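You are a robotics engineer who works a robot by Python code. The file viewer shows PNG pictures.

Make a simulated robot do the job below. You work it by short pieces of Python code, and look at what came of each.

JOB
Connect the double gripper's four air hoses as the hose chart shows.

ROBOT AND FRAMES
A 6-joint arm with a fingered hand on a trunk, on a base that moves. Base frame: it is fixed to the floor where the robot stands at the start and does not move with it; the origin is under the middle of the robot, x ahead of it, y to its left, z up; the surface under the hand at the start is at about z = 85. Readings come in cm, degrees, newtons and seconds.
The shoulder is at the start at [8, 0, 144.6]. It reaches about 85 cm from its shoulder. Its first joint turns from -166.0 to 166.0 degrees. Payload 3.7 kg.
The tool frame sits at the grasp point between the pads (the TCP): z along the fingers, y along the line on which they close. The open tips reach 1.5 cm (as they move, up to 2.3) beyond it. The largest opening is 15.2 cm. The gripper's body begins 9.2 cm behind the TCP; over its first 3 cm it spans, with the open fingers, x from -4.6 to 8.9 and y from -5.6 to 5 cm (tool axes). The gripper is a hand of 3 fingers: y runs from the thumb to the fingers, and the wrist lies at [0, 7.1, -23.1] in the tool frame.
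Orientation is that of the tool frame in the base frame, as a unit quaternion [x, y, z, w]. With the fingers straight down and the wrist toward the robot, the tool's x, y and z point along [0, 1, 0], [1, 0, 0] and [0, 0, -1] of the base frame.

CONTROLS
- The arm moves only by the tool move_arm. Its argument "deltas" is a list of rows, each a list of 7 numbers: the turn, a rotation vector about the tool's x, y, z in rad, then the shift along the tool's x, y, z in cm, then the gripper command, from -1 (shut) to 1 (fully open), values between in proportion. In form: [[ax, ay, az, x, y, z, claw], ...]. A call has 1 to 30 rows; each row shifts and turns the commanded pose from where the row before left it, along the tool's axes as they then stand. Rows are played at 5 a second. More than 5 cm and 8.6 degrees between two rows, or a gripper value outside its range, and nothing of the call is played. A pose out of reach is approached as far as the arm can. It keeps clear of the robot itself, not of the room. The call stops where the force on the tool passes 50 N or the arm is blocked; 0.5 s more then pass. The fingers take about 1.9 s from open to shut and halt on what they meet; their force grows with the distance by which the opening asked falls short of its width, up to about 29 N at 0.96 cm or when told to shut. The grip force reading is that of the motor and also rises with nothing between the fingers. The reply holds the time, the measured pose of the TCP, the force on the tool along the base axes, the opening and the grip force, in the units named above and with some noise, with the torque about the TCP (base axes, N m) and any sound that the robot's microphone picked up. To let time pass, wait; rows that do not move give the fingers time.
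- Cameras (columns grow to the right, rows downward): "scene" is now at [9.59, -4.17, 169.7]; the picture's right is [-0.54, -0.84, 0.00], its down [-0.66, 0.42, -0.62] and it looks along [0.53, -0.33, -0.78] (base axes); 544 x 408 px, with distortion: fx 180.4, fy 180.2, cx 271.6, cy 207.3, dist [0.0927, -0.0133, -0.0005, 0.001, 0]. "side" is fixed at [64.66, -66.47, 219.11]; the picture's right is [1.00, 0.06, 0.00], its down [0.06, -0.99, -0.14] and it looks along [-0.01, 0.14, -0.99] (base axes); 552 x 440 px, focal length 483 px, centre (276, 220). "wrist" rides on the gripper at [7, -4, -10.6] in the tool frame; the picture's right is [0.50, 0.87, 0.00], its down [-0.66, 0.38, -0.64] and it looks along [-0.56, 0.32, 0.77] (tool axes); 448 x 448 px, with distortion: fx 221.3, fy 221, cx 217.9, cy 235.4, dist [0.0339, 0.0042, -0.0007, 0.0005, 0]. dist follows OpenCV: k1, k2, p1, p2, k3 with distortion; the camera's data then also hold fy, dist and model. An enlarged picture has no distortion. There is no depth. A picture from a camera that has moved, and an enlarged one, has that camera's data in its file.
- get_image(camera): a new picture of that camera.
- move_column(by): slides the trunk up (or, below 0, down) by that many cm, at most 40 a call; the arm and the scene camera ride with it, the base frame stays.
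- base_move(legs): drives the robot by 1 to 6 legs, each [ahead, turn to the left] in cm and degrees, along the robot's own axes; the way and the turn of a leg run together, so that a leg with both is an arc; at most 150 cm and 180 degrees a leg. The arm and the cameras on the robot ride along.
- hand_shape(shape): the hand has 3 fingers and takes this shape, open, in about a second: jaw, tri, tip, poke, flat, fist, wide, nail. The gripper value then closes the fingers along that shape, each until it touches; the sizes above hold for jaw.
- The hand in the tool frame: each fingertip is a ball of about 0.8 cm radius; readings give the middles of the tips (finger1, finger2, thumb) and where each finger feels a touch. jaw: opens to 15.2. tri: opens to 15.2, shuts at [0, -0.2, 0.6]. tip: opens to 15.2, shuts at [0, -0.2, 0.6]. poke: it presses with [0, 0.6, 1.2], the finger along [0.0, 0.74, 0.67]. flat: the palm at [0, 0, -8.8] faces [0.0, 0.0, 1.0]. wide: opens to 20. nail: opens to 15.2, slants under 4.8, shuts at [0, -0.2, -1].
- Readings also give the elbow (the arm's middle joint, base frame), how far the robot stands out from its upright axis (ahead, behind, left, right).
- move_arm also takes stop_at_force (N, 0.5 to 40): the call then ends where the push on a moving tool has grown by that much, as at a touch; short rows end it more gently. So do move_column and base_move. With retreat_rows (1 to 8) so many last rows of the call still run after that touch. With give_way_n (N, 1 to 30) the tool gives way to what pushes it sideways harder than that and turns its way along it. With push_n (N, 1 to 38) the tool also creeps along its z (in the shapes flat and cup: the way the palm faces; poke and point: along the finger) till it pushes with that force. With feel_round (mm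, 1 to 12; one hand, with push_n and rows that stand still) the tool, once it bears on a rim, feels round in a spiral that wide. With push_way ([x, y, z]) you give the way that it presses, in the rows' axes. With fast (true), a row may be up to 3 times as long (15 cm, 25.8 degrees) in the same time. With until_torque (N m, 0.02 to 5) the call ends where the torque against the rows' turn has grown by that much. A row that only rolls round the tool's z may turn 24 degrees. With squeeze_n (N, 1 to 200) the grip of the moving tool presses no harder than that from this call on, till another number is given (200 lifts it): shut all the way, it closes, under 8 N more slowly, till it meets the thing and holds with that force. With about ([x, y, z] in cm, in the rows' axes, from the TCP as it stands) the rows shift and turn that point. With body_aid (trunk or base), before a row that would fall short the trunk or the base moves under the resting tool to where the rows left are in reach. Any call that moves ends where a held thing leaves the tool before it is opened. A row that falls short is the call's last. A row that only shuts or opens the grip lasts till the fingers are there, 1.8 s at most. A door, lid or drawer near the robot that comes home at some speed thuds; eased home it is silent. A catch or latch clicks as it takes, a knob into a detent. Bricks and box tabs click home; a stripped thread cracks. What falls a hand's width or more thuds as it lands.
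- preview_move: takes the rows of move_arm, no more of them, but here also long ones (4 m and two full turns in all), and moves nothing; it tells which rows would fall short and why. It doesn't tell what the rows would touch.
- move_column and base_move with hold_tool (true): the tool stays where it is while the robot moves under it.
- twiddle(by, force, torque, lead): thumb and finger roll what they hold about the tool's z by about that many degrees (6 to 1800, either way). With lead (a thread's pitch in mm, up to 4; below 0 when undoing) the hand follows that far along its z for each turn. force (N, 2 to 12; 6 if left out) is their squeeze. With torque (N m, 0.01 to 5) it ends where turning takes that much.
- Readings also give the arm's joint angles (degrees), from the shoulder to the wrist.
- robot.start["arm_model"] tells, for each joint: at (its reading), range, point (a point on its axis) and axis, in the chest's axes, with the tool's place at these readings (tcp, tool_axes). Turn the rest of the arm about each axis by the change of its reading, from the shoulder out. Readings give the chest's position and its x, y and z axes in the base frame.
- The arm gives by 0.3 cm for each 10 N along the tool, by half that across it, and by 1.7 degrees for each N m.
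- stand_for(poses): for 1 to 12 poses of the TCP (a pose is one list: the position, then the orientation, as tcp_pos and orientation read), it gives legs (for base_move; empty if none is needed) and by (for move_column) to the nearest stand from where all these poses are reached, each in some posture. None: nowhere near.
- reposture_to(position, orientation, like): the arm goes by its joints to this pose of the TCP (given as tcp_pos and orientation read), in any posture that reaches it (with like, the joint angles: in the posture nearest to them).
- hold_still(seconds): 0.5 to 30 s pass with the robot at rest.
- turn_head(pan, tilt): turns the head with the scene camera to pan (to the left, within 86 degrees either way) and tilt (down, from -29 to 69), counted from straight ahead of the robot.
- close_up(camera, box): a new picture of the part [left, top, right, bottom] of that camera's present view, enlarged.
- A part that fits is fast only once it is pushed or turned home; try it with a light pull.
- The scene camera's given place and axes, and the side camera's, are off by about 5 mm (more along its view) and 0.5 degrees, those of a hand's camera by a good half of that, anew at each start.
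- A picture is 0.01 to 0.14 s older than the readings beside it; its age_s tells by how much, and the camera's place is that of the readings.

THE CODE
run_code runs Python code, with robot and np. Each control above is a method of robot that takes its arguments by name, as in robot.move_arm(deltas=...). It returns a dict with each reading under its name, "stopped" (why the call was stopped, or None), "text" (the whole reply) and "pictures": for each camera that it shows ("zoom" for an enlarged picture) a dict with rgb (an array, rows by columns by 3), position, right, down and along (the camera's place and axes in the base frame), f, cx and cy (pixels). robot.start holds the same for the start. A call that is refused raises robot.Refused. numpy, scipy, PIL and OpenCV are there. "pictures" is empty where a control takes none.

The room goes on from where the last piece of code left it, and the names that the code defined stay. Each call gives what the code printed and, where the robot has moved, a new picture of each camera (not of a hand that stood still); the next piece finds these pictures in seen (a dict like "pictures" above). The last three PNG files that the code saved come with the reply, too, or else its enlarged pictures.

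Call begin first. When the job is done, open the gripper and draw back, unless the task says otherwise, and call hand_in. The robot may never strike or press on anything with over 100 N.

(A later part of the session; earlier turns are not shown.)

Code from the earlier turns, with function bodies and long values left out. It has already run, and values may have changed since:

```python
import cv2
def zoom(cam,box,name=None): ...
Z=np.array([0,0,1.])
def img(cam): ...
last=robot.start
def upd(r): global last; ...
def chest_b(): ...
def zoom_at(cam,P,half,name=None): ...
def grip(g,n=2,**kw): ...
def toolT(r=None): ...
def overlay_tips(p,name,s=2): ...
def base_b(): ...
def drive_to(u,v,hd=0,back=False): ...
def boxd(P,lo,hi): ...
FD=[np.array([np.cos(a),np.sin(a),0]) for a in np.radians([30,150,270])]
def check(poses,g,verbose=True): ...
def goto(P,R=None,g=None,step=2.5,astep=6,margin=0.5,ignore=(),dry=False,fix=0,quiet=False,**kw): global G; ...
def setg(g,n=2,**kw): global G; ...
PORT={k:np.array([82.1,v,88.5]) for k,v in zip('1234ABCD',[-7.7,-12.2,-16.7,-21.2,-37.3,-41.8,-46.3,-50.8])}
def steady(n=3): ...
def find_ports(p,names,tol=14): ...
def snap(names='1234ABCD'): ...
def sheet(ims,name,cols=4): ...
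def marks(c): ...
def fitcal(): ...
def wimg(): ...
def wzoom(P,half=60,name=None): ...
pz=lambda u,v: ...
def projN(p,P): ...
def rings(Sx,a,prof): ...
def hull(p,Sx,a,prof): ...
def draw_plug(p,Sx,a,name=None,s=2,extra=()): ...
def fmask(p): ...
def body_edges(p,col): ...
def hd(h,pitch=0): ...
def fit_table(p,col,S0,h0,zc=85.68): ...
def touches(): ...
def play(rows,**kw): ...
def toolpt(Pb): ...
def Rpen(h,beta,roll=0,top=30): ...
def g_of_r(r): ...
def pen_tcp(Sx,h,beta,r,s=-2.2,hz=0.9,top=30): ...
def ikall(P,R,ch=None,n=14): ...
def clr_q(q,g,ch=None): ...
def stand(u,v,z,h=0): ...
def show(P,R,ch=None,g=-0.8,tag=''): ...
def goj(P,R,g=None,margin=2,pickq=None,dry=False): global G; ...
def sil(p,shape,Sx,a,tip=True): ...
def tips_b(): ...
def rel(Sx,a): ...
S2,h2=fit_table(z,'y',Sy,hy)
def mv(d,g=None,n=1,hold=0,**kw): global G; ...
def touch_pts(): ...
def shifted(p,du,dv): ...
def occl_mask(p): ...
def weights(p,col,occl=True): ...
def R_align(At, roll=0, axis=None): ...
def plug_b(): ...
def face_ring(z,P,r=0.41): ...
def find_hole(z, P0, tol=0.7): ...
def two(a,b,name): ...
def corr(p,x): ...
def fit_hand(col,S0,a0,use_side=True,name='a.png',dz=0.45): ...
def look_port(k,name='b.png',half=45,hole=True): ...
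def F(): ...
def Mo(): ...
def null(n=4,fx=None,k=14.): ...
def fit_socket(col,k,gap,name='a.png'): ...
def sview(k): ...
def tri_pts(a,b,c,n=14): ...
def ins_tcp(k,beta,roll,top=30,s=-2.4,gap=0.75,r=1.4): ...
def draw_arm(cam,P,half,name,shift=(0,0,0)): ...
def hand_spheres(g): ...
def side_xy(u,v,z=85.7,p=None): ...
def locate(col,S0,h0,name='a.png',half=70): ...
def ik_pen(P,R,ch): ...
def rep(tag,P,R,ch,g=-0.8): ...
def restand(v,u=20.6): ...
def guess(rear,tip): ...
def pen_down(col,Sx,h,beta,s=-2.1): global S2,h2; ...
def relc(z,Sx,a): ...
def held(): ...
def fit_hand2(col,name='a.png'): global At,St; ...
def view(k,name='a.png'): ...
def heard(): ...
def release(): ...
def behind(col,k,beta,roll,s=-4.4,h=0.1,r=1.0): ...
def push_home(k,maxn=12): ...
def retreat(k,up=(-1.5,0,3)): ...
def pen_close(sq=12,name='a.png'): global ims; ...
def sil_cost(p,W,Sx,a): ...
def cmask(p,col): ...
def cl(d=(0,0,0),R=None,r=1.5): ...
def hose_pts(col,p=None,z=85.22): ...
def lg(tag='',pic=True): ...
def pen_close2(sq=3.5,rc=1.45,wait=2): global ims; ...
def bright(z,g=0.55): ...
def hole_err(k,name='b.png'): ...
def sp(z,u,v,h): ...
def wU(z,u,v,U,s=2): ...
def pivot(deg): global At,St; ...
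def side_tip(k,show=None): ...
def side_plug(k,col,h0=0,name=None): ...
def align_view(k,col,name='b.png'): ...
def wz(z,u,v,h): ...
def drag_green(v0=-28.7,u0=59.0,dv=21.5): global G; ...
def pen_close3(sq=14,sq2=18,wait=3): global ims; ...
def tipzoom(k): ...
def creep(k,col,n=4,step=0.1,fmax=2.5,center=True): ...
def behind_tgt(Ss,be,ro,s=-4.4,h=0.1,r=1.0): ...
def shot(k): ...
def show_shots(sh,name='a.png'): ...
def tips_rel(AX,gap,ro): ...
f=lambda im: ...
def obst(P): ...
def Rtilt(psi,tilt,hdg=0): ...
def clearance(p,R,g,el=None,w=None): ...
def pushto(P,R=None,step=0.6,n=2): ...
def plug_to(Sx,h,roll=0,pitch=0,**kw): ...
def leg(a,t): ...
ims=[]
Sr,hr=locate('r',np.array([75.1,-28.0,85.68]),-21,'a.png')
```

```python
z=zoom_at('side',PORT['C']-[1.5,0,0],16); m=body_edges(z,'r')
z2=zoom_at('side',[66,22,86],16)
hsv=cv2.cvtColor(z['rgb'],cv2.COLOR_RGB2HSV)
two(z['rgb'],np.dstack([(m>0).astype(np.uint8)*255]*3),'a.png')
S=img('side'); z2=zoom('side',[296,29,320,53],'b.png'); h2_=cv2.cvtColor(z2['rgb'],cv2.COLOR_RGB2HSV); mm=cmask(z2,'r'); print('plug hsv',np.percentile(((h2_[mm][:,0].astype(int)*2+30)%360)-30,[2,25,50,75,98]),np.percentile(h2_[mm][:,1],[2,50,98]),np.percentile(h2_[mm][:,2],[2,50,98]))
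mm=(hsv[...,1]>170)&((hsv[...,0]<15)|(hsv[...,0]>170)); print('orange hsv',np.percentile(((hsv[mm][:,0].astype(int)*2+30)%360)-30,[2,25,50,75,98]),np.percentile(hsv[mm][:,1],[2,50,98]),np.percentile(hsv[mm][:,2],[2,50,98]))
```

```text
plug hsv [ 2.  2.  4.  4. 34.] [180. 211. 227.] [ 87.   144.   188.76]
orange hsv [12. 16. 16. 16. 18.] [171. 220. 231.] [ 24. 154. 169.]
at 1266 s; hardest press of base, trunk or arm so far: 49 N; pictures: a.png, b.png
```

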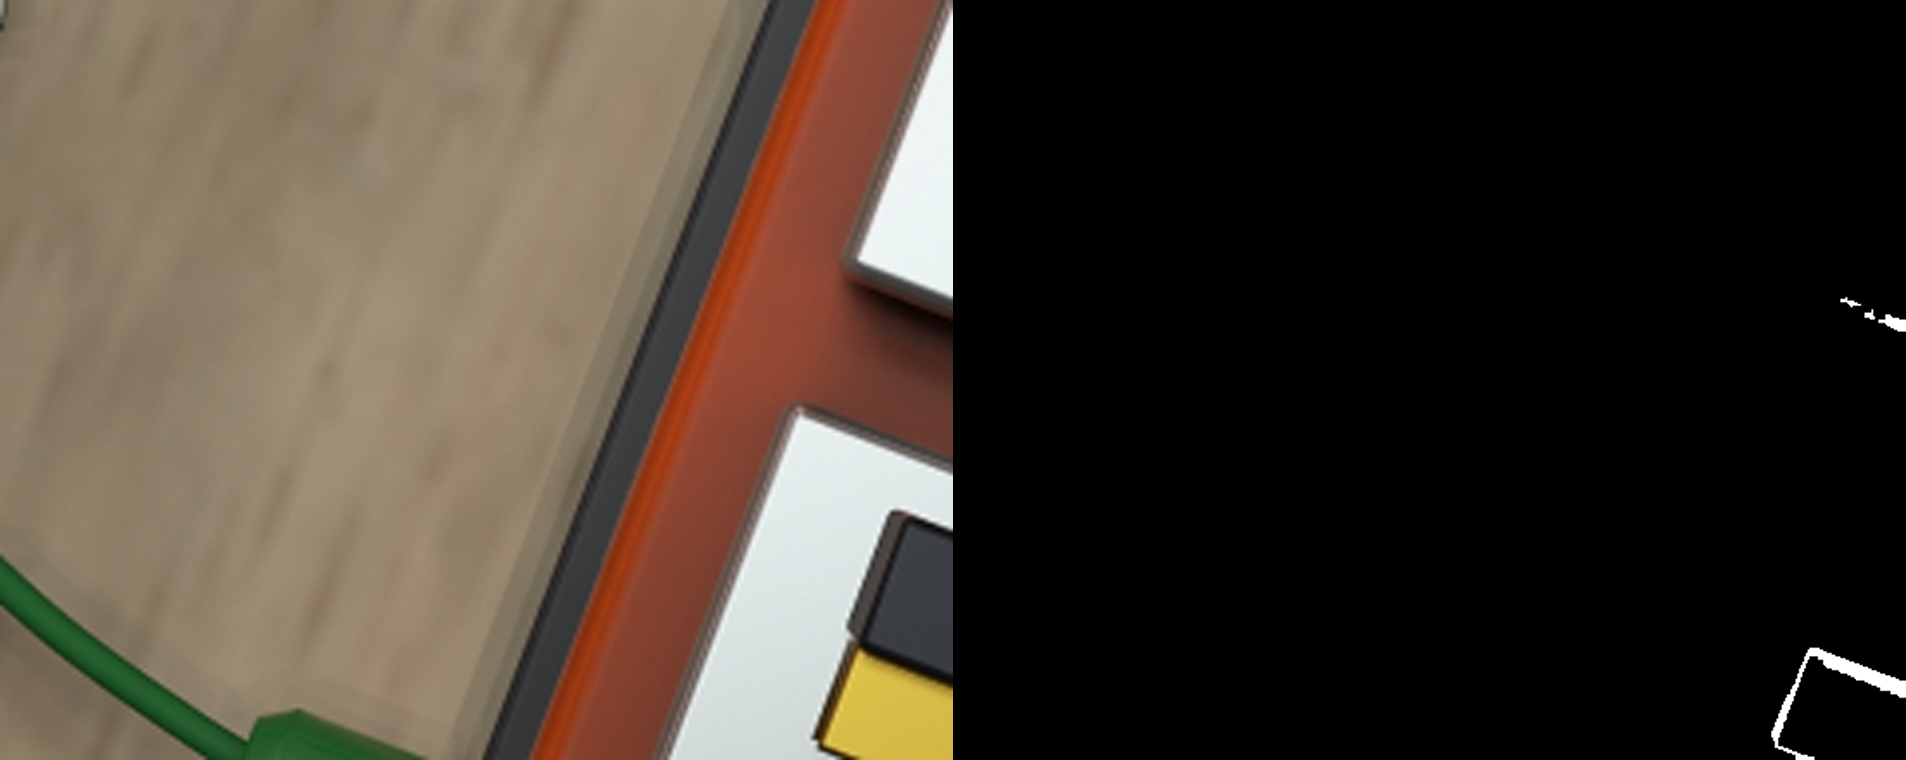

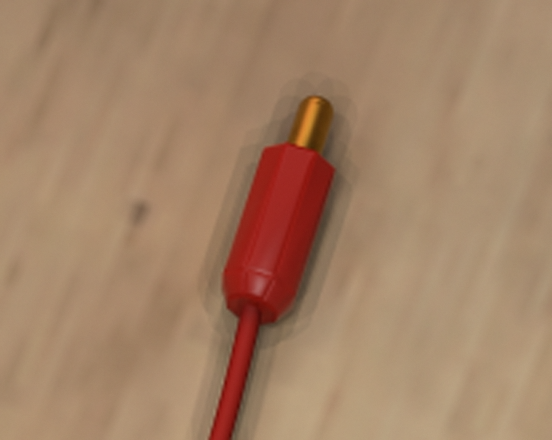

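```python
pen_down('r',Sr,hr,46,s=-2.15)
```

```text
plug shoulder [ 75.309 -28.333  85.68 ] heading -22.1 fill 0.85
plug shoulder [ 75.359 -28.177  85.68 ] heading -22.1 fill 0.73
stopped
plug shoulder [ 75.181 -28.155  85.68 ] heading -22.1 fill 0.92
tips rel [[0.35, -0.11, 2.73], [-2.24, -2.09, 0.24], [-2.19, 1.9, 0.26]] [None, None, [-0.46, -2.5, 1.57]] [-0.282 -0.036  1.17 ]
at 1272 s; hardest press of base, trunk or arm so far: 49 N; pictures: scene, wrist, side, a.png
```

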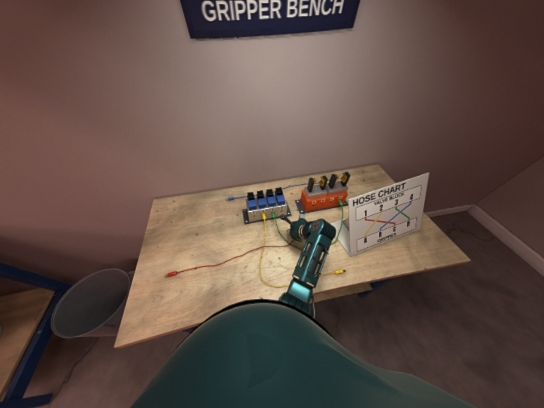

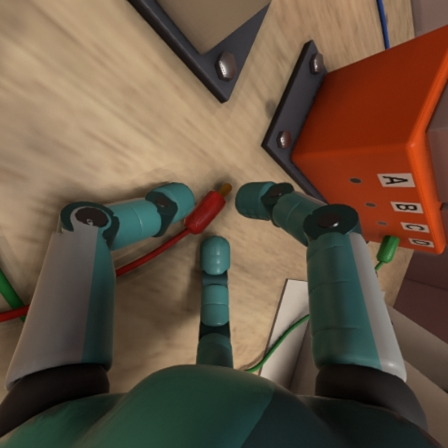

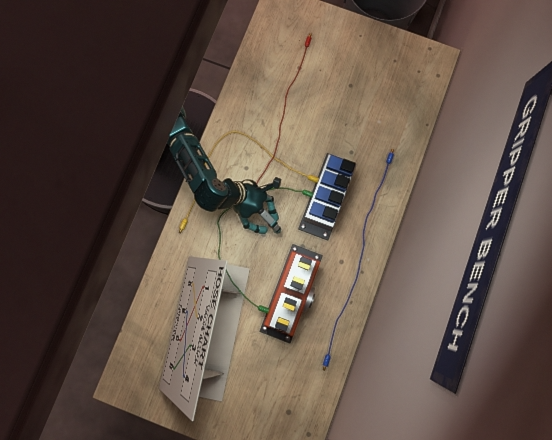

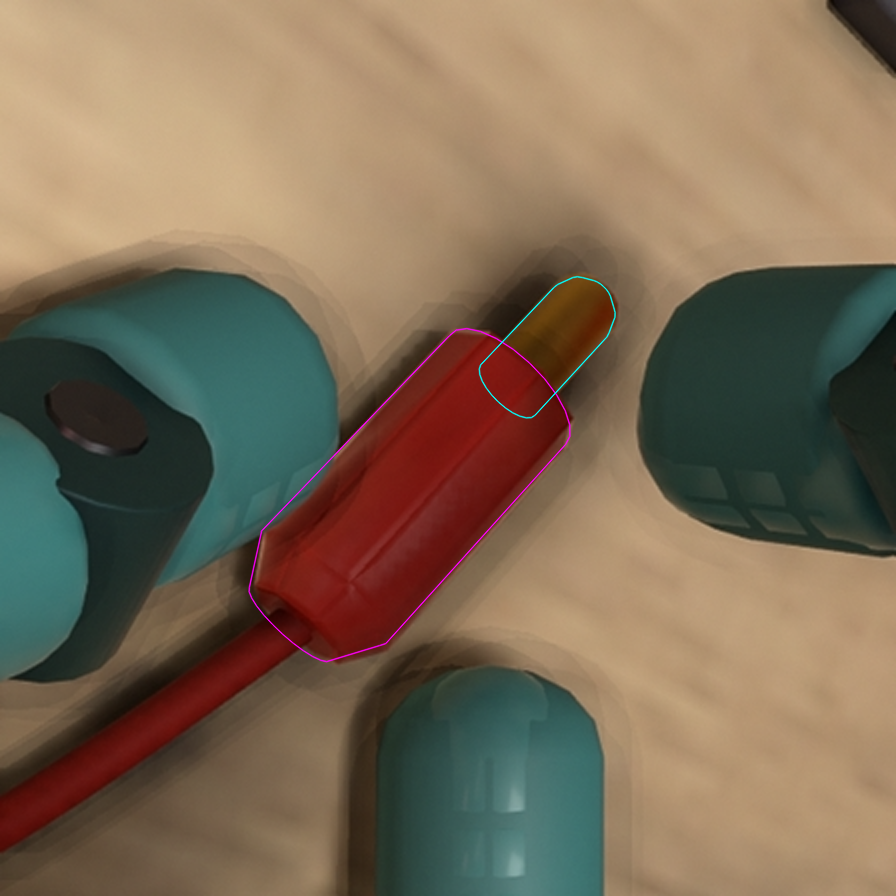

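```python
mv(-0.12*hd(h2),n=1,hold=1)
pen_close3(wait=1)
St=np.array([0.42,0.3,2.5]); At=np.cos(np.radians(45))*Z+np.sin(np.radians(45))*FD[0]
St,At=fit_hand('r',*plug_b(),use_side=False,dz=0.55,name='b.png'); print('beta',np.degrees(np.arccos(At[2])))
```

```text
a r [1.23 1.66 1.61] z [0.37 0.53 0.65] open 1.8 grip 1.1 F [-0.1  0.   0.9] [None, [-1.09, 0.02, 0.55], [-0.38, -0.98, 0.57]] sep 1.23 tipsep 2.82
[[-0.42, -0.18, 1.89], [-1.94, -1.59, 0.31], [-2.1, 1.23, 0.35]]
shut r [0.48 1.44 1.54] z [0.11 0.51 0.55] open 1.57 grip 13.9 F [-0.1  0.3  2.6] [[0.13, -0.14, 0.93], [-1.06, 0.08, 0.57], [-0.4, -1.03, 0.62]] sep 1.29 tipsep 2.57
up r [0.62 1.26 1.28] z [0.28 0.53 0.4 ] open 1.25 grip 5.8 F [ 0.1 -0.1 -0. ] [None, [-0.91, 0.07, 1.2], [-0.46, -1.05, 0.98]] sep 1.23 tipsep 2.17
 r [0.62 1.26 1.2 ] z [0.28 0.53 0.35] open 1.33 grip 6.2 F [-0.1  0.  -0.4] [None, [-0.91, 0.07, 1.09], [-0.42, -1.13, 1.09]] sep 1.30 tipsep 2.12
sq2 r [0.47 1.17 1.24] z [0.28 0.36 0.44] open 1.27 grip 7.6 F [ 0.3 -0.1 -0.2] [None, [-0.9, 0.08, 1.15], [-0.4, -1.13, 1.07]] sep 1.31 tipsep 2.12
 r [0.47 1.17 1.24] z [0.28 0.36 0.44] open 1.27 grip 8.0 F [-0.2  0.4  0.3] [None, [-0.84, 0.05, 1.07], [-0.33, -1.11, 1.11]] sep 1.27 tipsep 2.12
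in hand: S [ 75.566 -28.145  86.858] heading -17.9 pitch 3.2 tool S [0.508 0.014 2.559] a [0.691 0.313 0.651] shift [-0.17  -0.507]
   tips rel [[-1.48, -0.11, 1.74], [-2.29, -1.1, 1.02], [-2.1, 1.01, 0.92]]
beta 49.35329120132433
at 1286 s; hardest press of base, trunk or arm so far: 49 N; pictures: scene, wrist, side, a.png, b.png
```

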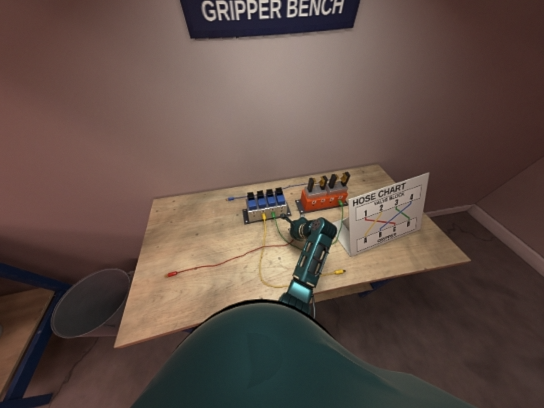

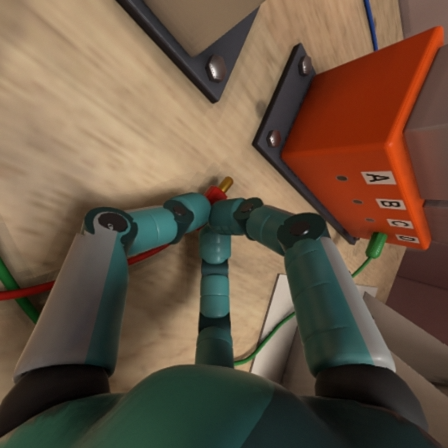

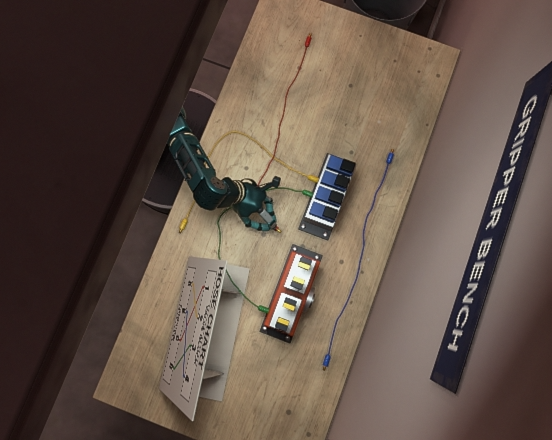

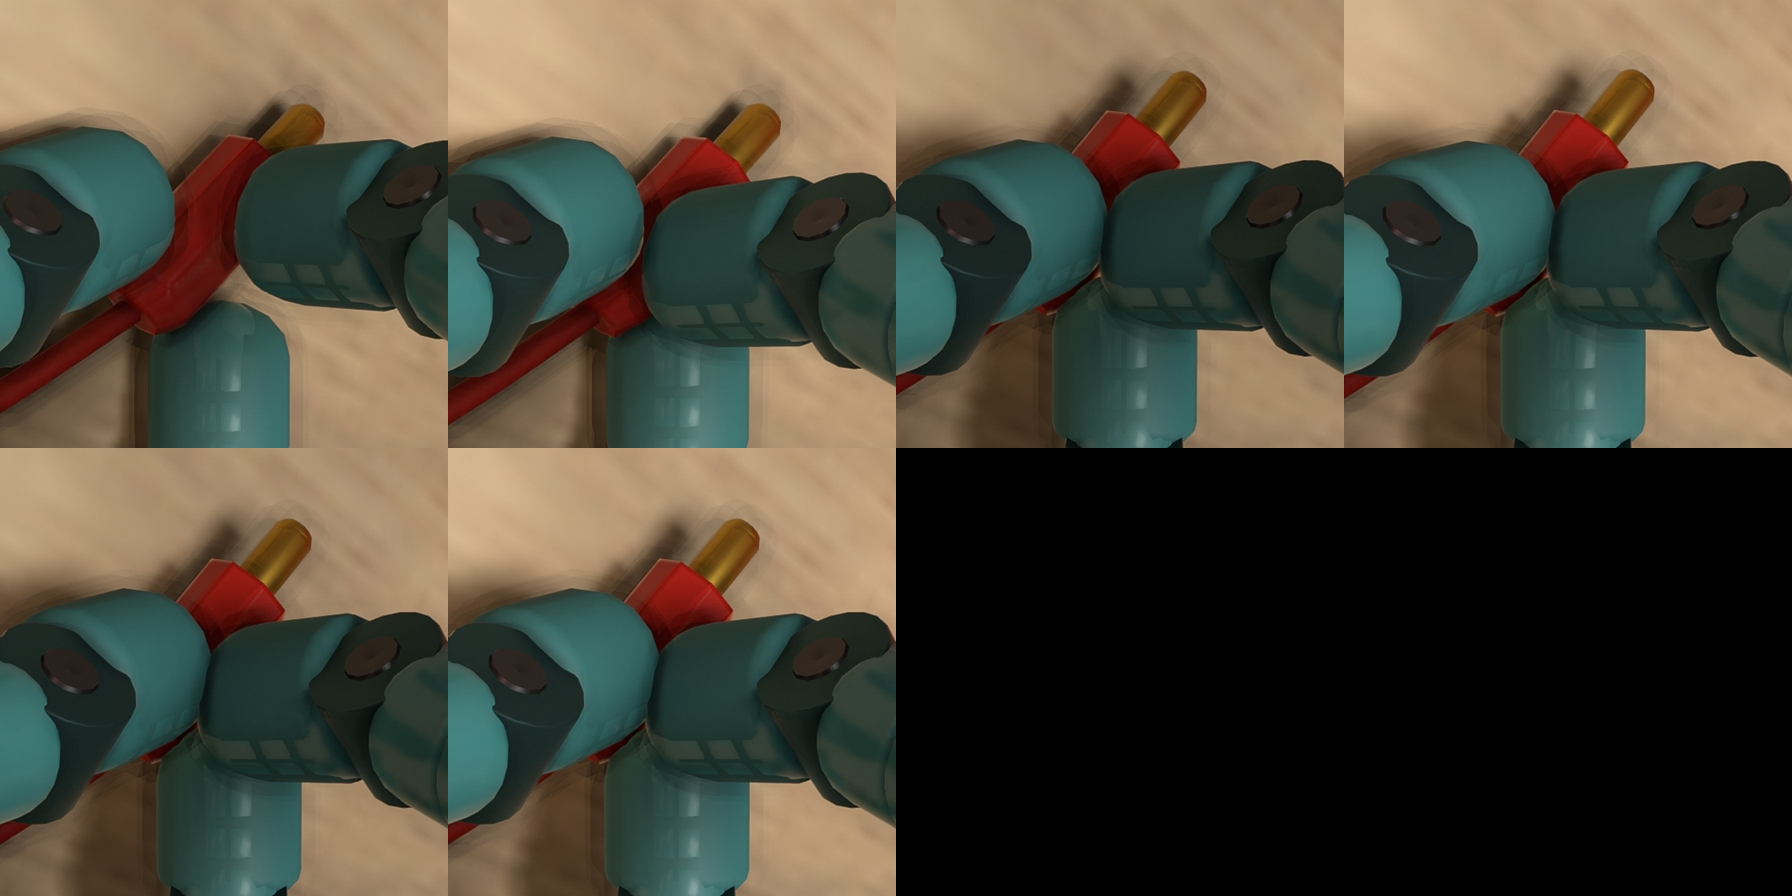

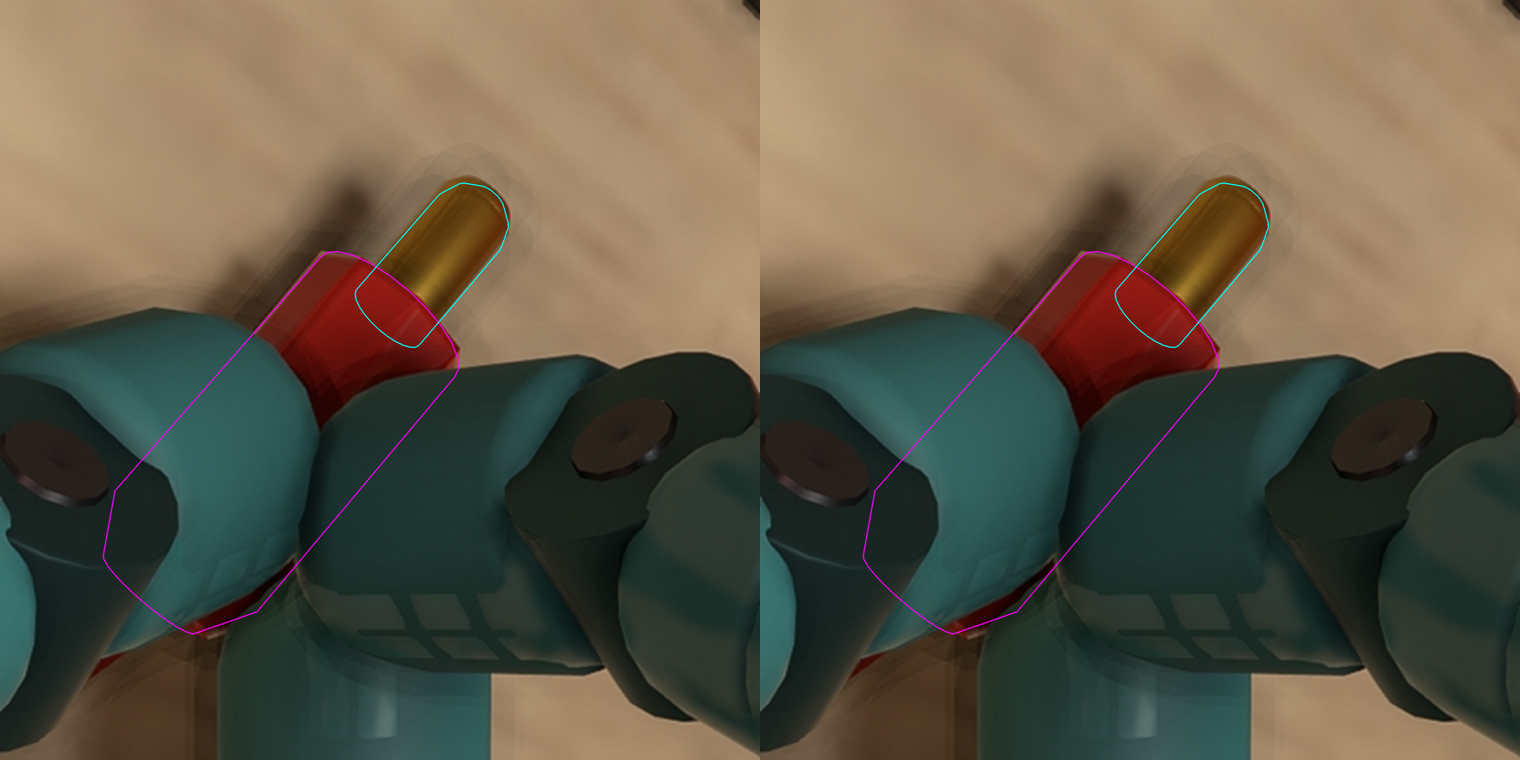

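```python
def putdown(col):
    global Sr,hr
    mv([0,0,-1.6],n=11,stop_at_force=2); Sx,a=plug_b(); print(last['stopped'] is not None,Sx,F())
    mv([0,0,0.15],g_of_r(2.35),hold=5,squeeze_n=6)
    mv([0,0,1.5],n=2); mv([0,0,1.3],g_of_r(2.9),n=1,hold=2)
    Sr,hr=locate(col,np.array([Sx[0],Sx[1],85.68]),np.degrees(np.arctan2(a[1],a[0])),'a.png')
def pen_close4(sq=14,sq2=18,wait=1,s=-2.25,down=0.25):
    global ims
    ims=[]; a=hd(h2); l=np.cross(Z,a); rr=rel(S2,a); off=(rr[1,1]+rr[2,1])/2
    mv(-off*l+[0,0,-0.1],g_of_r(1.85),hold=4,squeeze_n=6); steady(1)
    z=wzoom(S2-a,60); S3,h3=fit_table(z,COL,S2,h2); rr=np.array(relc(z,S3,hd(h3))); print(rr.tolist())
    mv((s-(rr[1,0]+rr[2,0])/2)*a-(rr[1,1]+rr[2,1])/2*l*0.7+[0,0,-(down-0.1)],n=1,hold=2); lg('a'); print(rel(S3,hd(h3)).round(2).tolist())
    mv([0,0,0],-1,hold=5,squeeze_n=sq); lg('shut')
    mv([0,0,0],hold=5,squeeze_n=sq2); lg('sq2')
    mv([0,0,1.3],n=6,hold=2); lg('up')
    for i in range(wait): steady(6); lg()
    sheet(ims[-8:],'a.png',4)
COL='r'
putdown('r'); pen_down('r',Sr,hr,46,s=-2.3)
```

```text
True [ 75.45  -28.309  85.803] [ 0.304 -0.639 -0.2  ]
plug shoulder [ 75.422 -28.853  85.68 ] heading -25.8 fill 0.82
plug shoulder [ 75.402 -28.809  85.68 ] heading -25.8 fill 0.75
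plug shoulder [ 75.308 -28.707  85.68 ] heading -26.1 fill 0.77
stopped
plug shoulder [ 75.407 -28.999  85.68 ] heading -24.5 fill 0.98
tips rel [[0.12, 0.13, 2.77], [-2.45, -1.76, 0.42], [-2.38, 2.26, 0.29]] [None, None, [-0.53, -2.57, 1.49]] [ 0.058 -0.286  2.15 ]
at 1298 s; hardest press of base, trunk or arm so far: 49 N; pictures: scene, wrist, side, a.png
```

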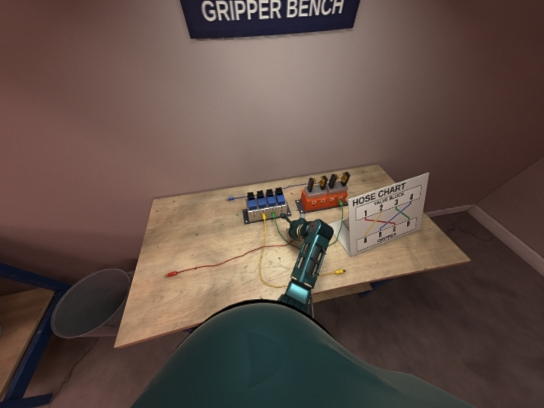

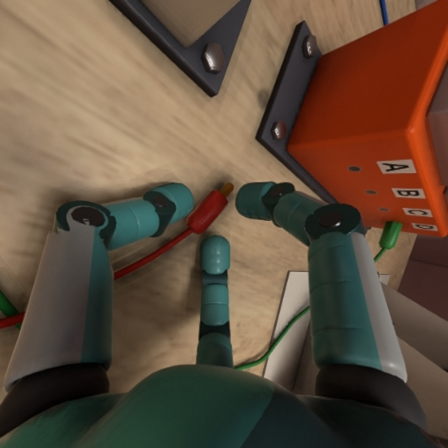

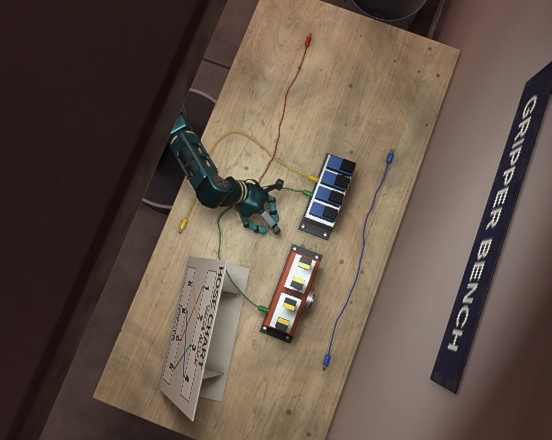

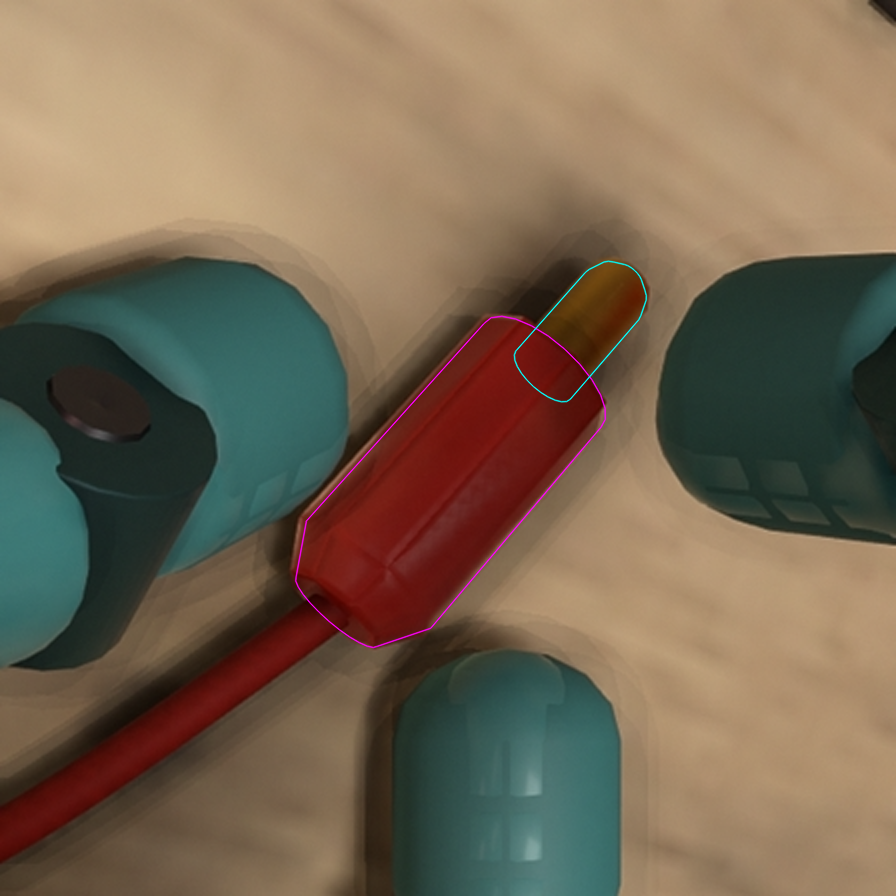

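```python
pen_close4(s=-2.25,down=0.35)
```

```text
plug shoulder [ 75.371 -29.449  85.68 ] heading -28.1 fill 0.77
[[-0.52, 0.32, 2.21], [-2.38, -1.12, 0.58], [-2.41, 1.59, 0.55]]
a r [1.67 1.71 1.69] z [0.58 0.56 0.63] open 1.82 grip 1.5 F [-0.1  0.8  2.1] [None, [-1.19, 0.19, 0.78], [-0.48, -1.37, 1.07]] sep 1.74 tipsep 2.92
[[-0.39, 0.23, 2.0], [-2.16, -1.31, 0.26], [-2.22, 1.61, 0.2]]
shut r [0.44 1.28 1.28] z [-0.1   0.38  0.52] open 1.54 grip 13.7 F [-0.1  0.5  2.9] [[0.05, 0.12, 0.93], [-0.98, 0.09, 0.56], [-0.35, -0.87, 0.64]] sep 1.15 tipsep 2.17
sq2 r [0.41 1.28 1.28] z [-0.05  0.38  0.52] open 1.45 grip 17.7 F [-0.4  0.1  4.4] [[-0.03, 0.02, 0.9], [-0.95, 0.08, 0.74], [-0.44, -0.88, 0.53]] sep 1.11 tipsep 2.17
up r [0.41 1.28 1.21] z [-0.05  0.38  0.41] open 1.51 grip 17.8 F [-0.3 -0.1  0.1] [[0.03, -0.08, 0.65], [-1.04, 0.09, 0.8], [-0.33, -0.74, 0.48]] sep 1.14 tipsep 2.12
 r [0.47 1.16 1.26] z [0.18 0.38 0.41] open 1.46 grip 8.2 F [-0.1  0.2 -0.3] [None, [-0.97, 0.08, 0.91], [-0.4, -0.89, 0.62]] sep 1.16 tipsep 2.10
at 1309 s; hardest press of base, trunk or arm so far: 49 N; pictures: scene, wrist, side, a.png
```

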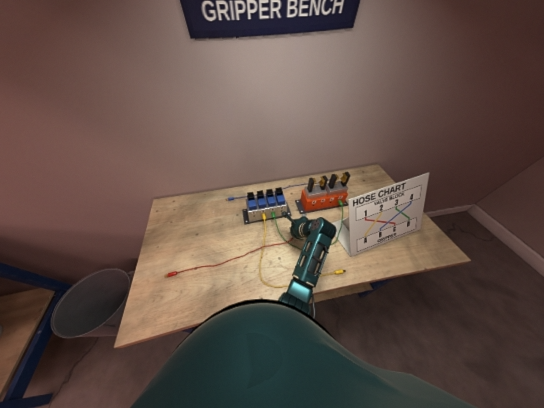

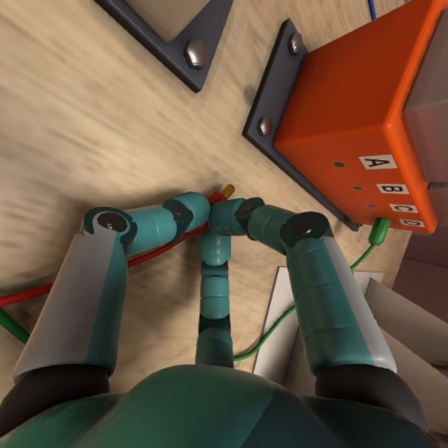

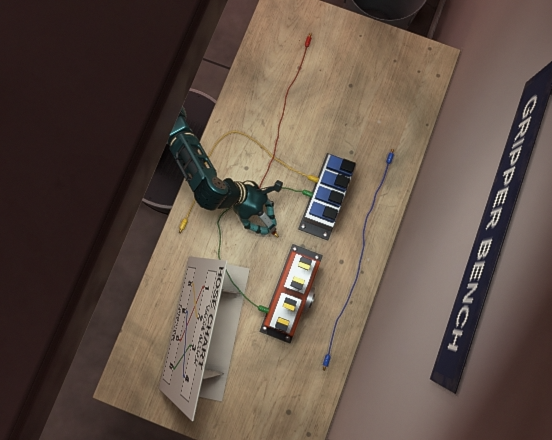

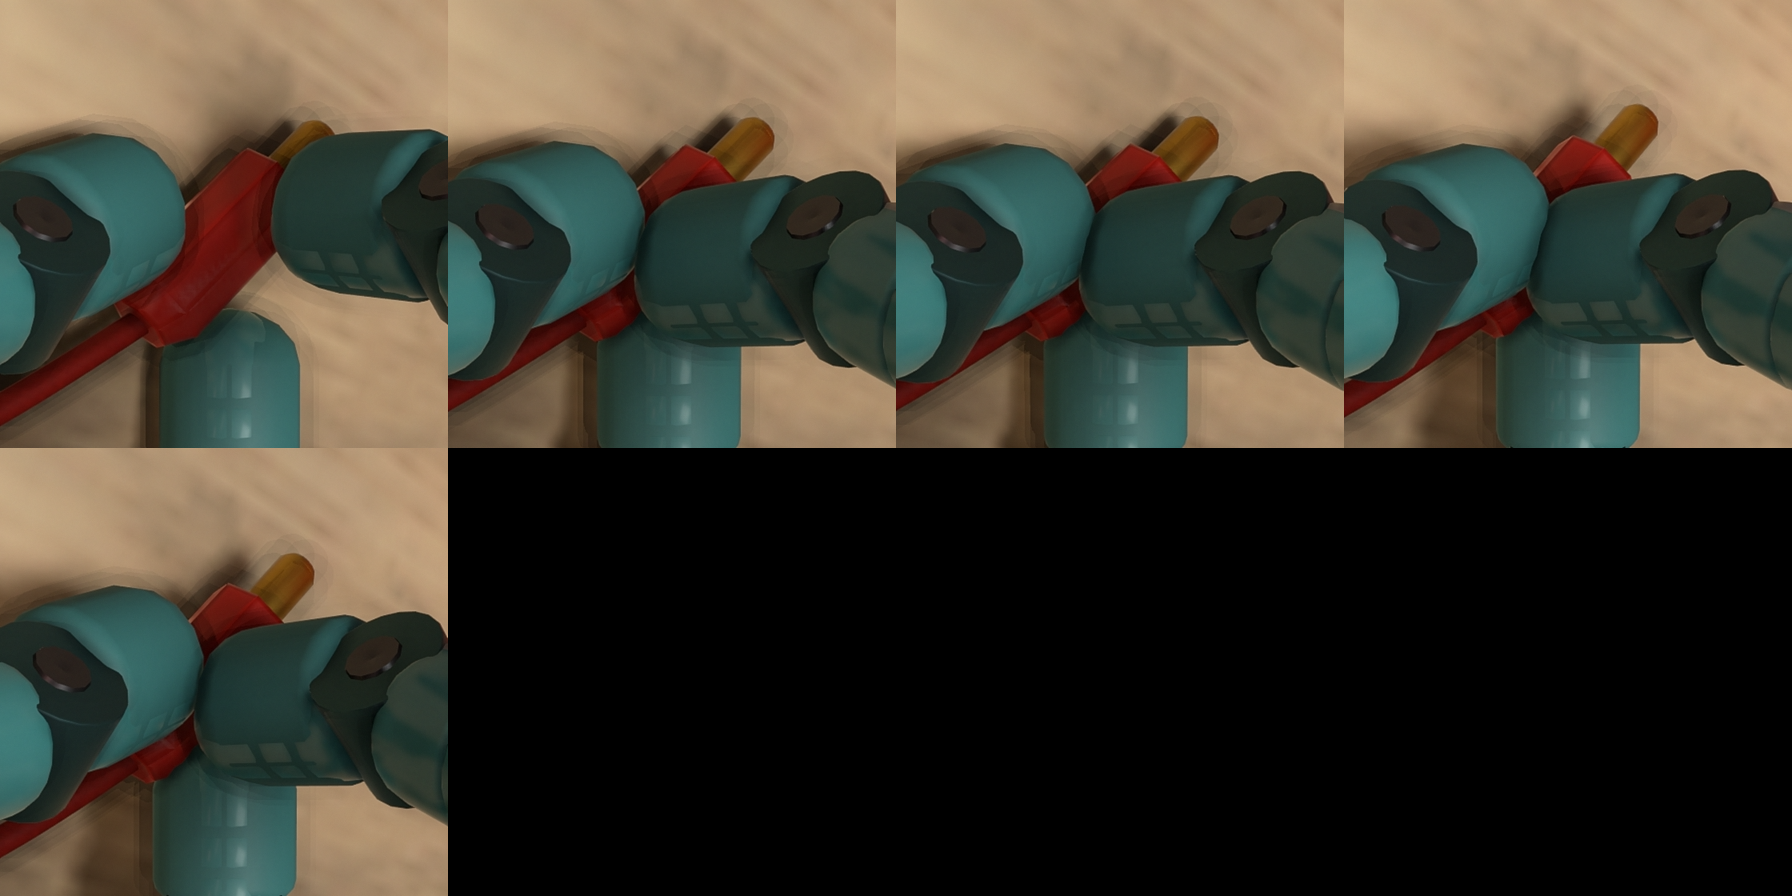

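```python
ims=[]; steady(6); lg(); steady(6); lg()
St=np.array([0.42,0.3,2.5]); At=np.cos(np.radians(45))*Z+np.sin(np.radians(45))*FD[0]
St,At=fit_hand('r',*plug_b(),use_side=True,dz=0.55,name='b.png'); print('beta',np.degrees(np.arccos(At[2])))
St2,At2=fit_hand('r',*plug_b(),use_side=False,dz=0.55,name='c.png'); sheet(ims,'a.png',2)
```

```text
r [0.47 1.16 1.26] z [0.18 0.38 0.41] open 1.46 grip 8.4 F [ 0.1 -0.  -0.3] [None, [-1.04, 0.18, 0.9], [-0.41, -0.87, 0.63]] sep 1.25 tipsep 2.10
 r [0.47 1.16 1.26] z [0.18 0.38 0.41] open 1.46 grip 8.1 F [ 0.5 -0.1 -0.3] [None, [-1.04, 0.13, 0.89], [-0.33, -0.86, 0.66]] sep 1.24 tipsep 2.10
in hand: S [ 75.237 -29.438  86.848] heading -27.0 pitch 0.5 tool S [0.286 0.264 2.234] a [0.619 0.376 0.689] shift [0.335 1.048]
   tips rel [[-1.35, 0.06, 1.55], [-1.98, -0.93, 0.66], [-1.98, 1.16, 0.65]]
beta 46.4489147217469
in hand: S [ 75.215 -29.389  86.912] heading -27.9 pitch 0.1 tool S [0.317 0.241 2.159] a [0.608 0.388 0.693] shift [0.087 0.064]
   tips rel [[-1.32, 0.0, 1.48], [-1.93, -1.0, 0.59], [-1.96, 1.1, 0.57]]
at 1315 s; hardest press of base, trunk or arm so far: 49 N; pictures: scene, wrist, side, b.png, c.png, a.png
```

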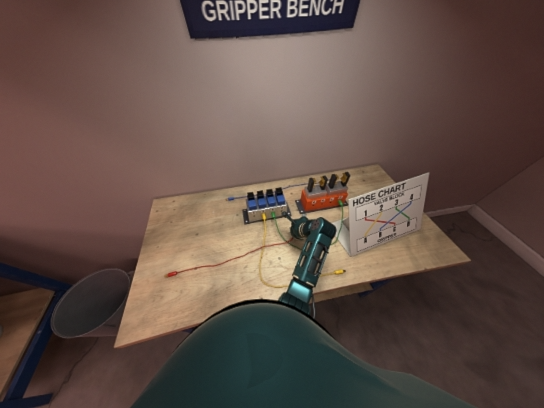

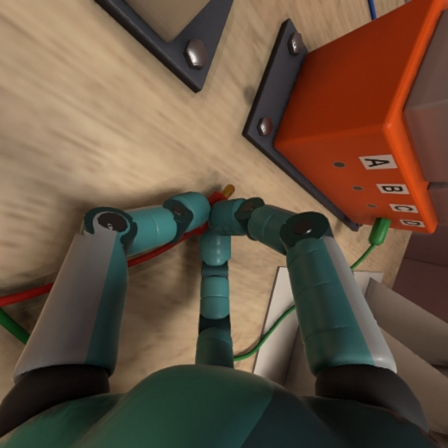

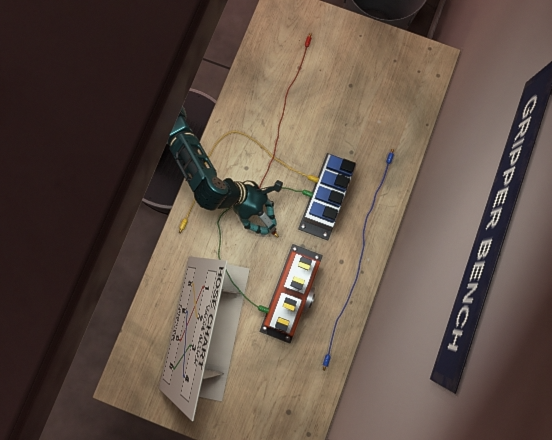

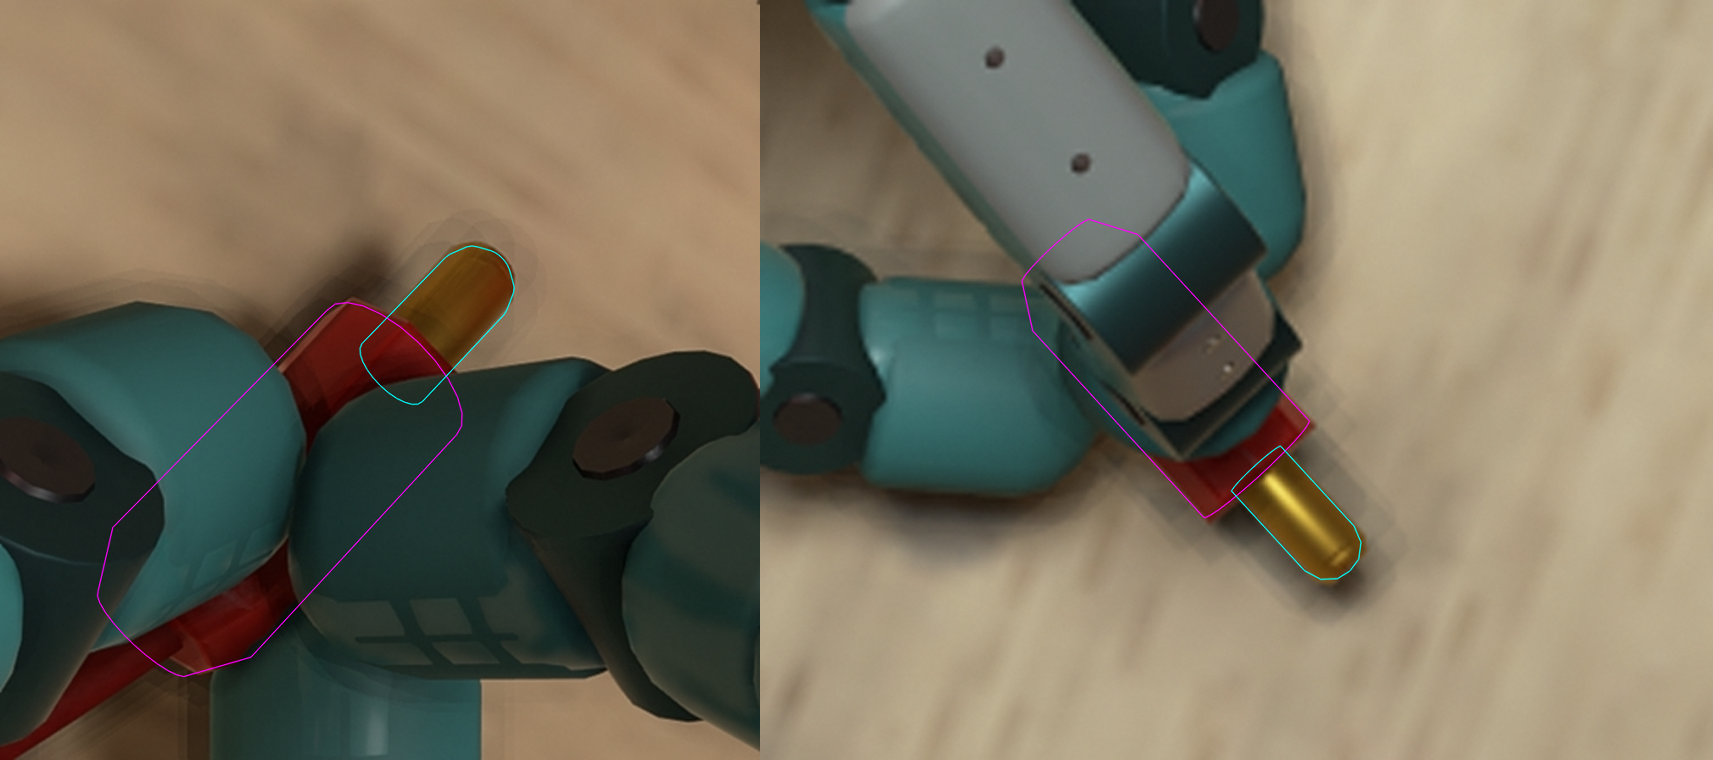

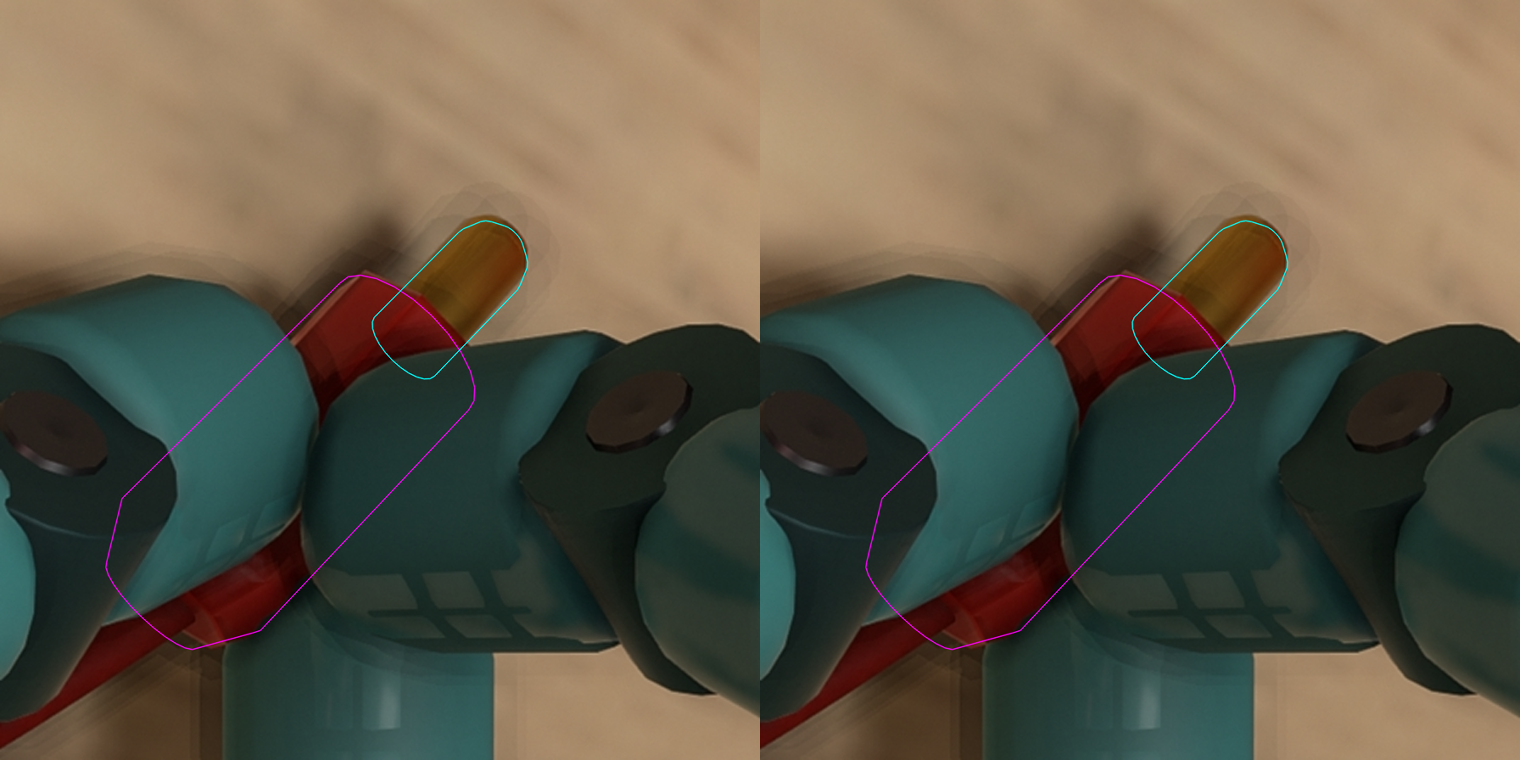

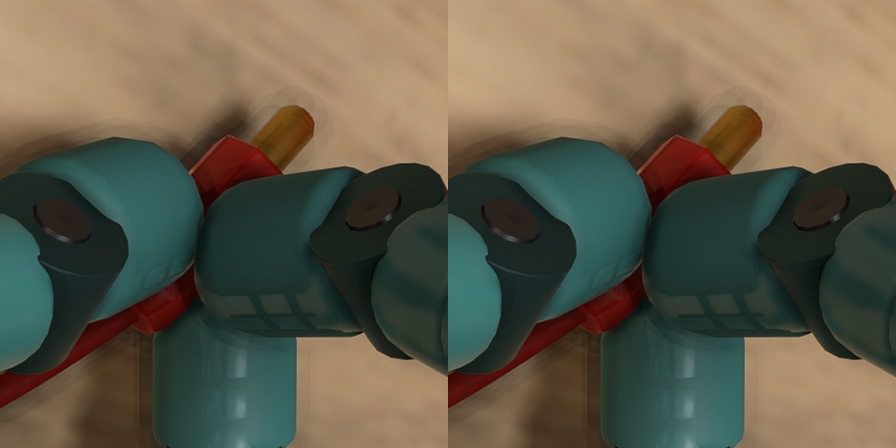

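```python
mv([0,0,2.0],n=4)
plug_to([76.5,-31,90.2],-12,30,step=0.8,astep=3,quiet=True)
plug_to([78.3,-36,90.15],1,54,step=0.8,astep=3,quiet=True)
plug_to(PORT['C']-[2.5,-0.1,-0.05],1,54,step=0.8,astep=3,margin=1.0)
steady(1); ims=[]; lg(pic=False); hh,e,dc=align_view('C','r')
```

```text
check: ikerr 0.00 qend [ 38.  28.   0.  74.  -1. -79.  -4.] {'table': (2.8, 10), 'grip': (2.7, 1), 'chart': (2.6, 12), 'rib': (2.5, 6), 'plugs': (3.4, 4)}
t 1325.0 tcp [ 77.265 -44.454  90.88 ] psi -127.4 z [ 0.695 -0.561 -0.45 ] F [ 0.477  0.149 -0.4  ] open 1.16 grip 9.0 q [37.8, 28.6, 0.0, 73.6, -1.6, -78.7, -3.5]  
   > touch: [-, [-0.97, 0.13, 0.79], [-0.43, -0.76, 0.55]]
   > joints allow a turn about the tool's z of: [170.0, -160.0]
   > hardest press of base, trunk or arm so far: 49 N
   > stops so far: 1
 r [0.38 1.19 1.21] z [0.09 0.48 0.47] open 1.16 grip 8.9 F [-0.1 -0.2 -0. ] [None, [-1.01, 0.09, 0.81], [-0.36, -0.73, 0.57]] sep 1.07 tipsep 2.04
   side fit: heading -2.5 gap 0.78 dV tip 0.50 dV pinch 0.35
   wrist: hole-tip [0.967 0.115 0.052] at side gap [0.78  0.394 0.086] heading 0.9 pitch -0.3 score 1.9
at 1326 s; hardest press of base, trunk or arm so far: 49 N; pictures: scene, wrist, side, b.png
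```

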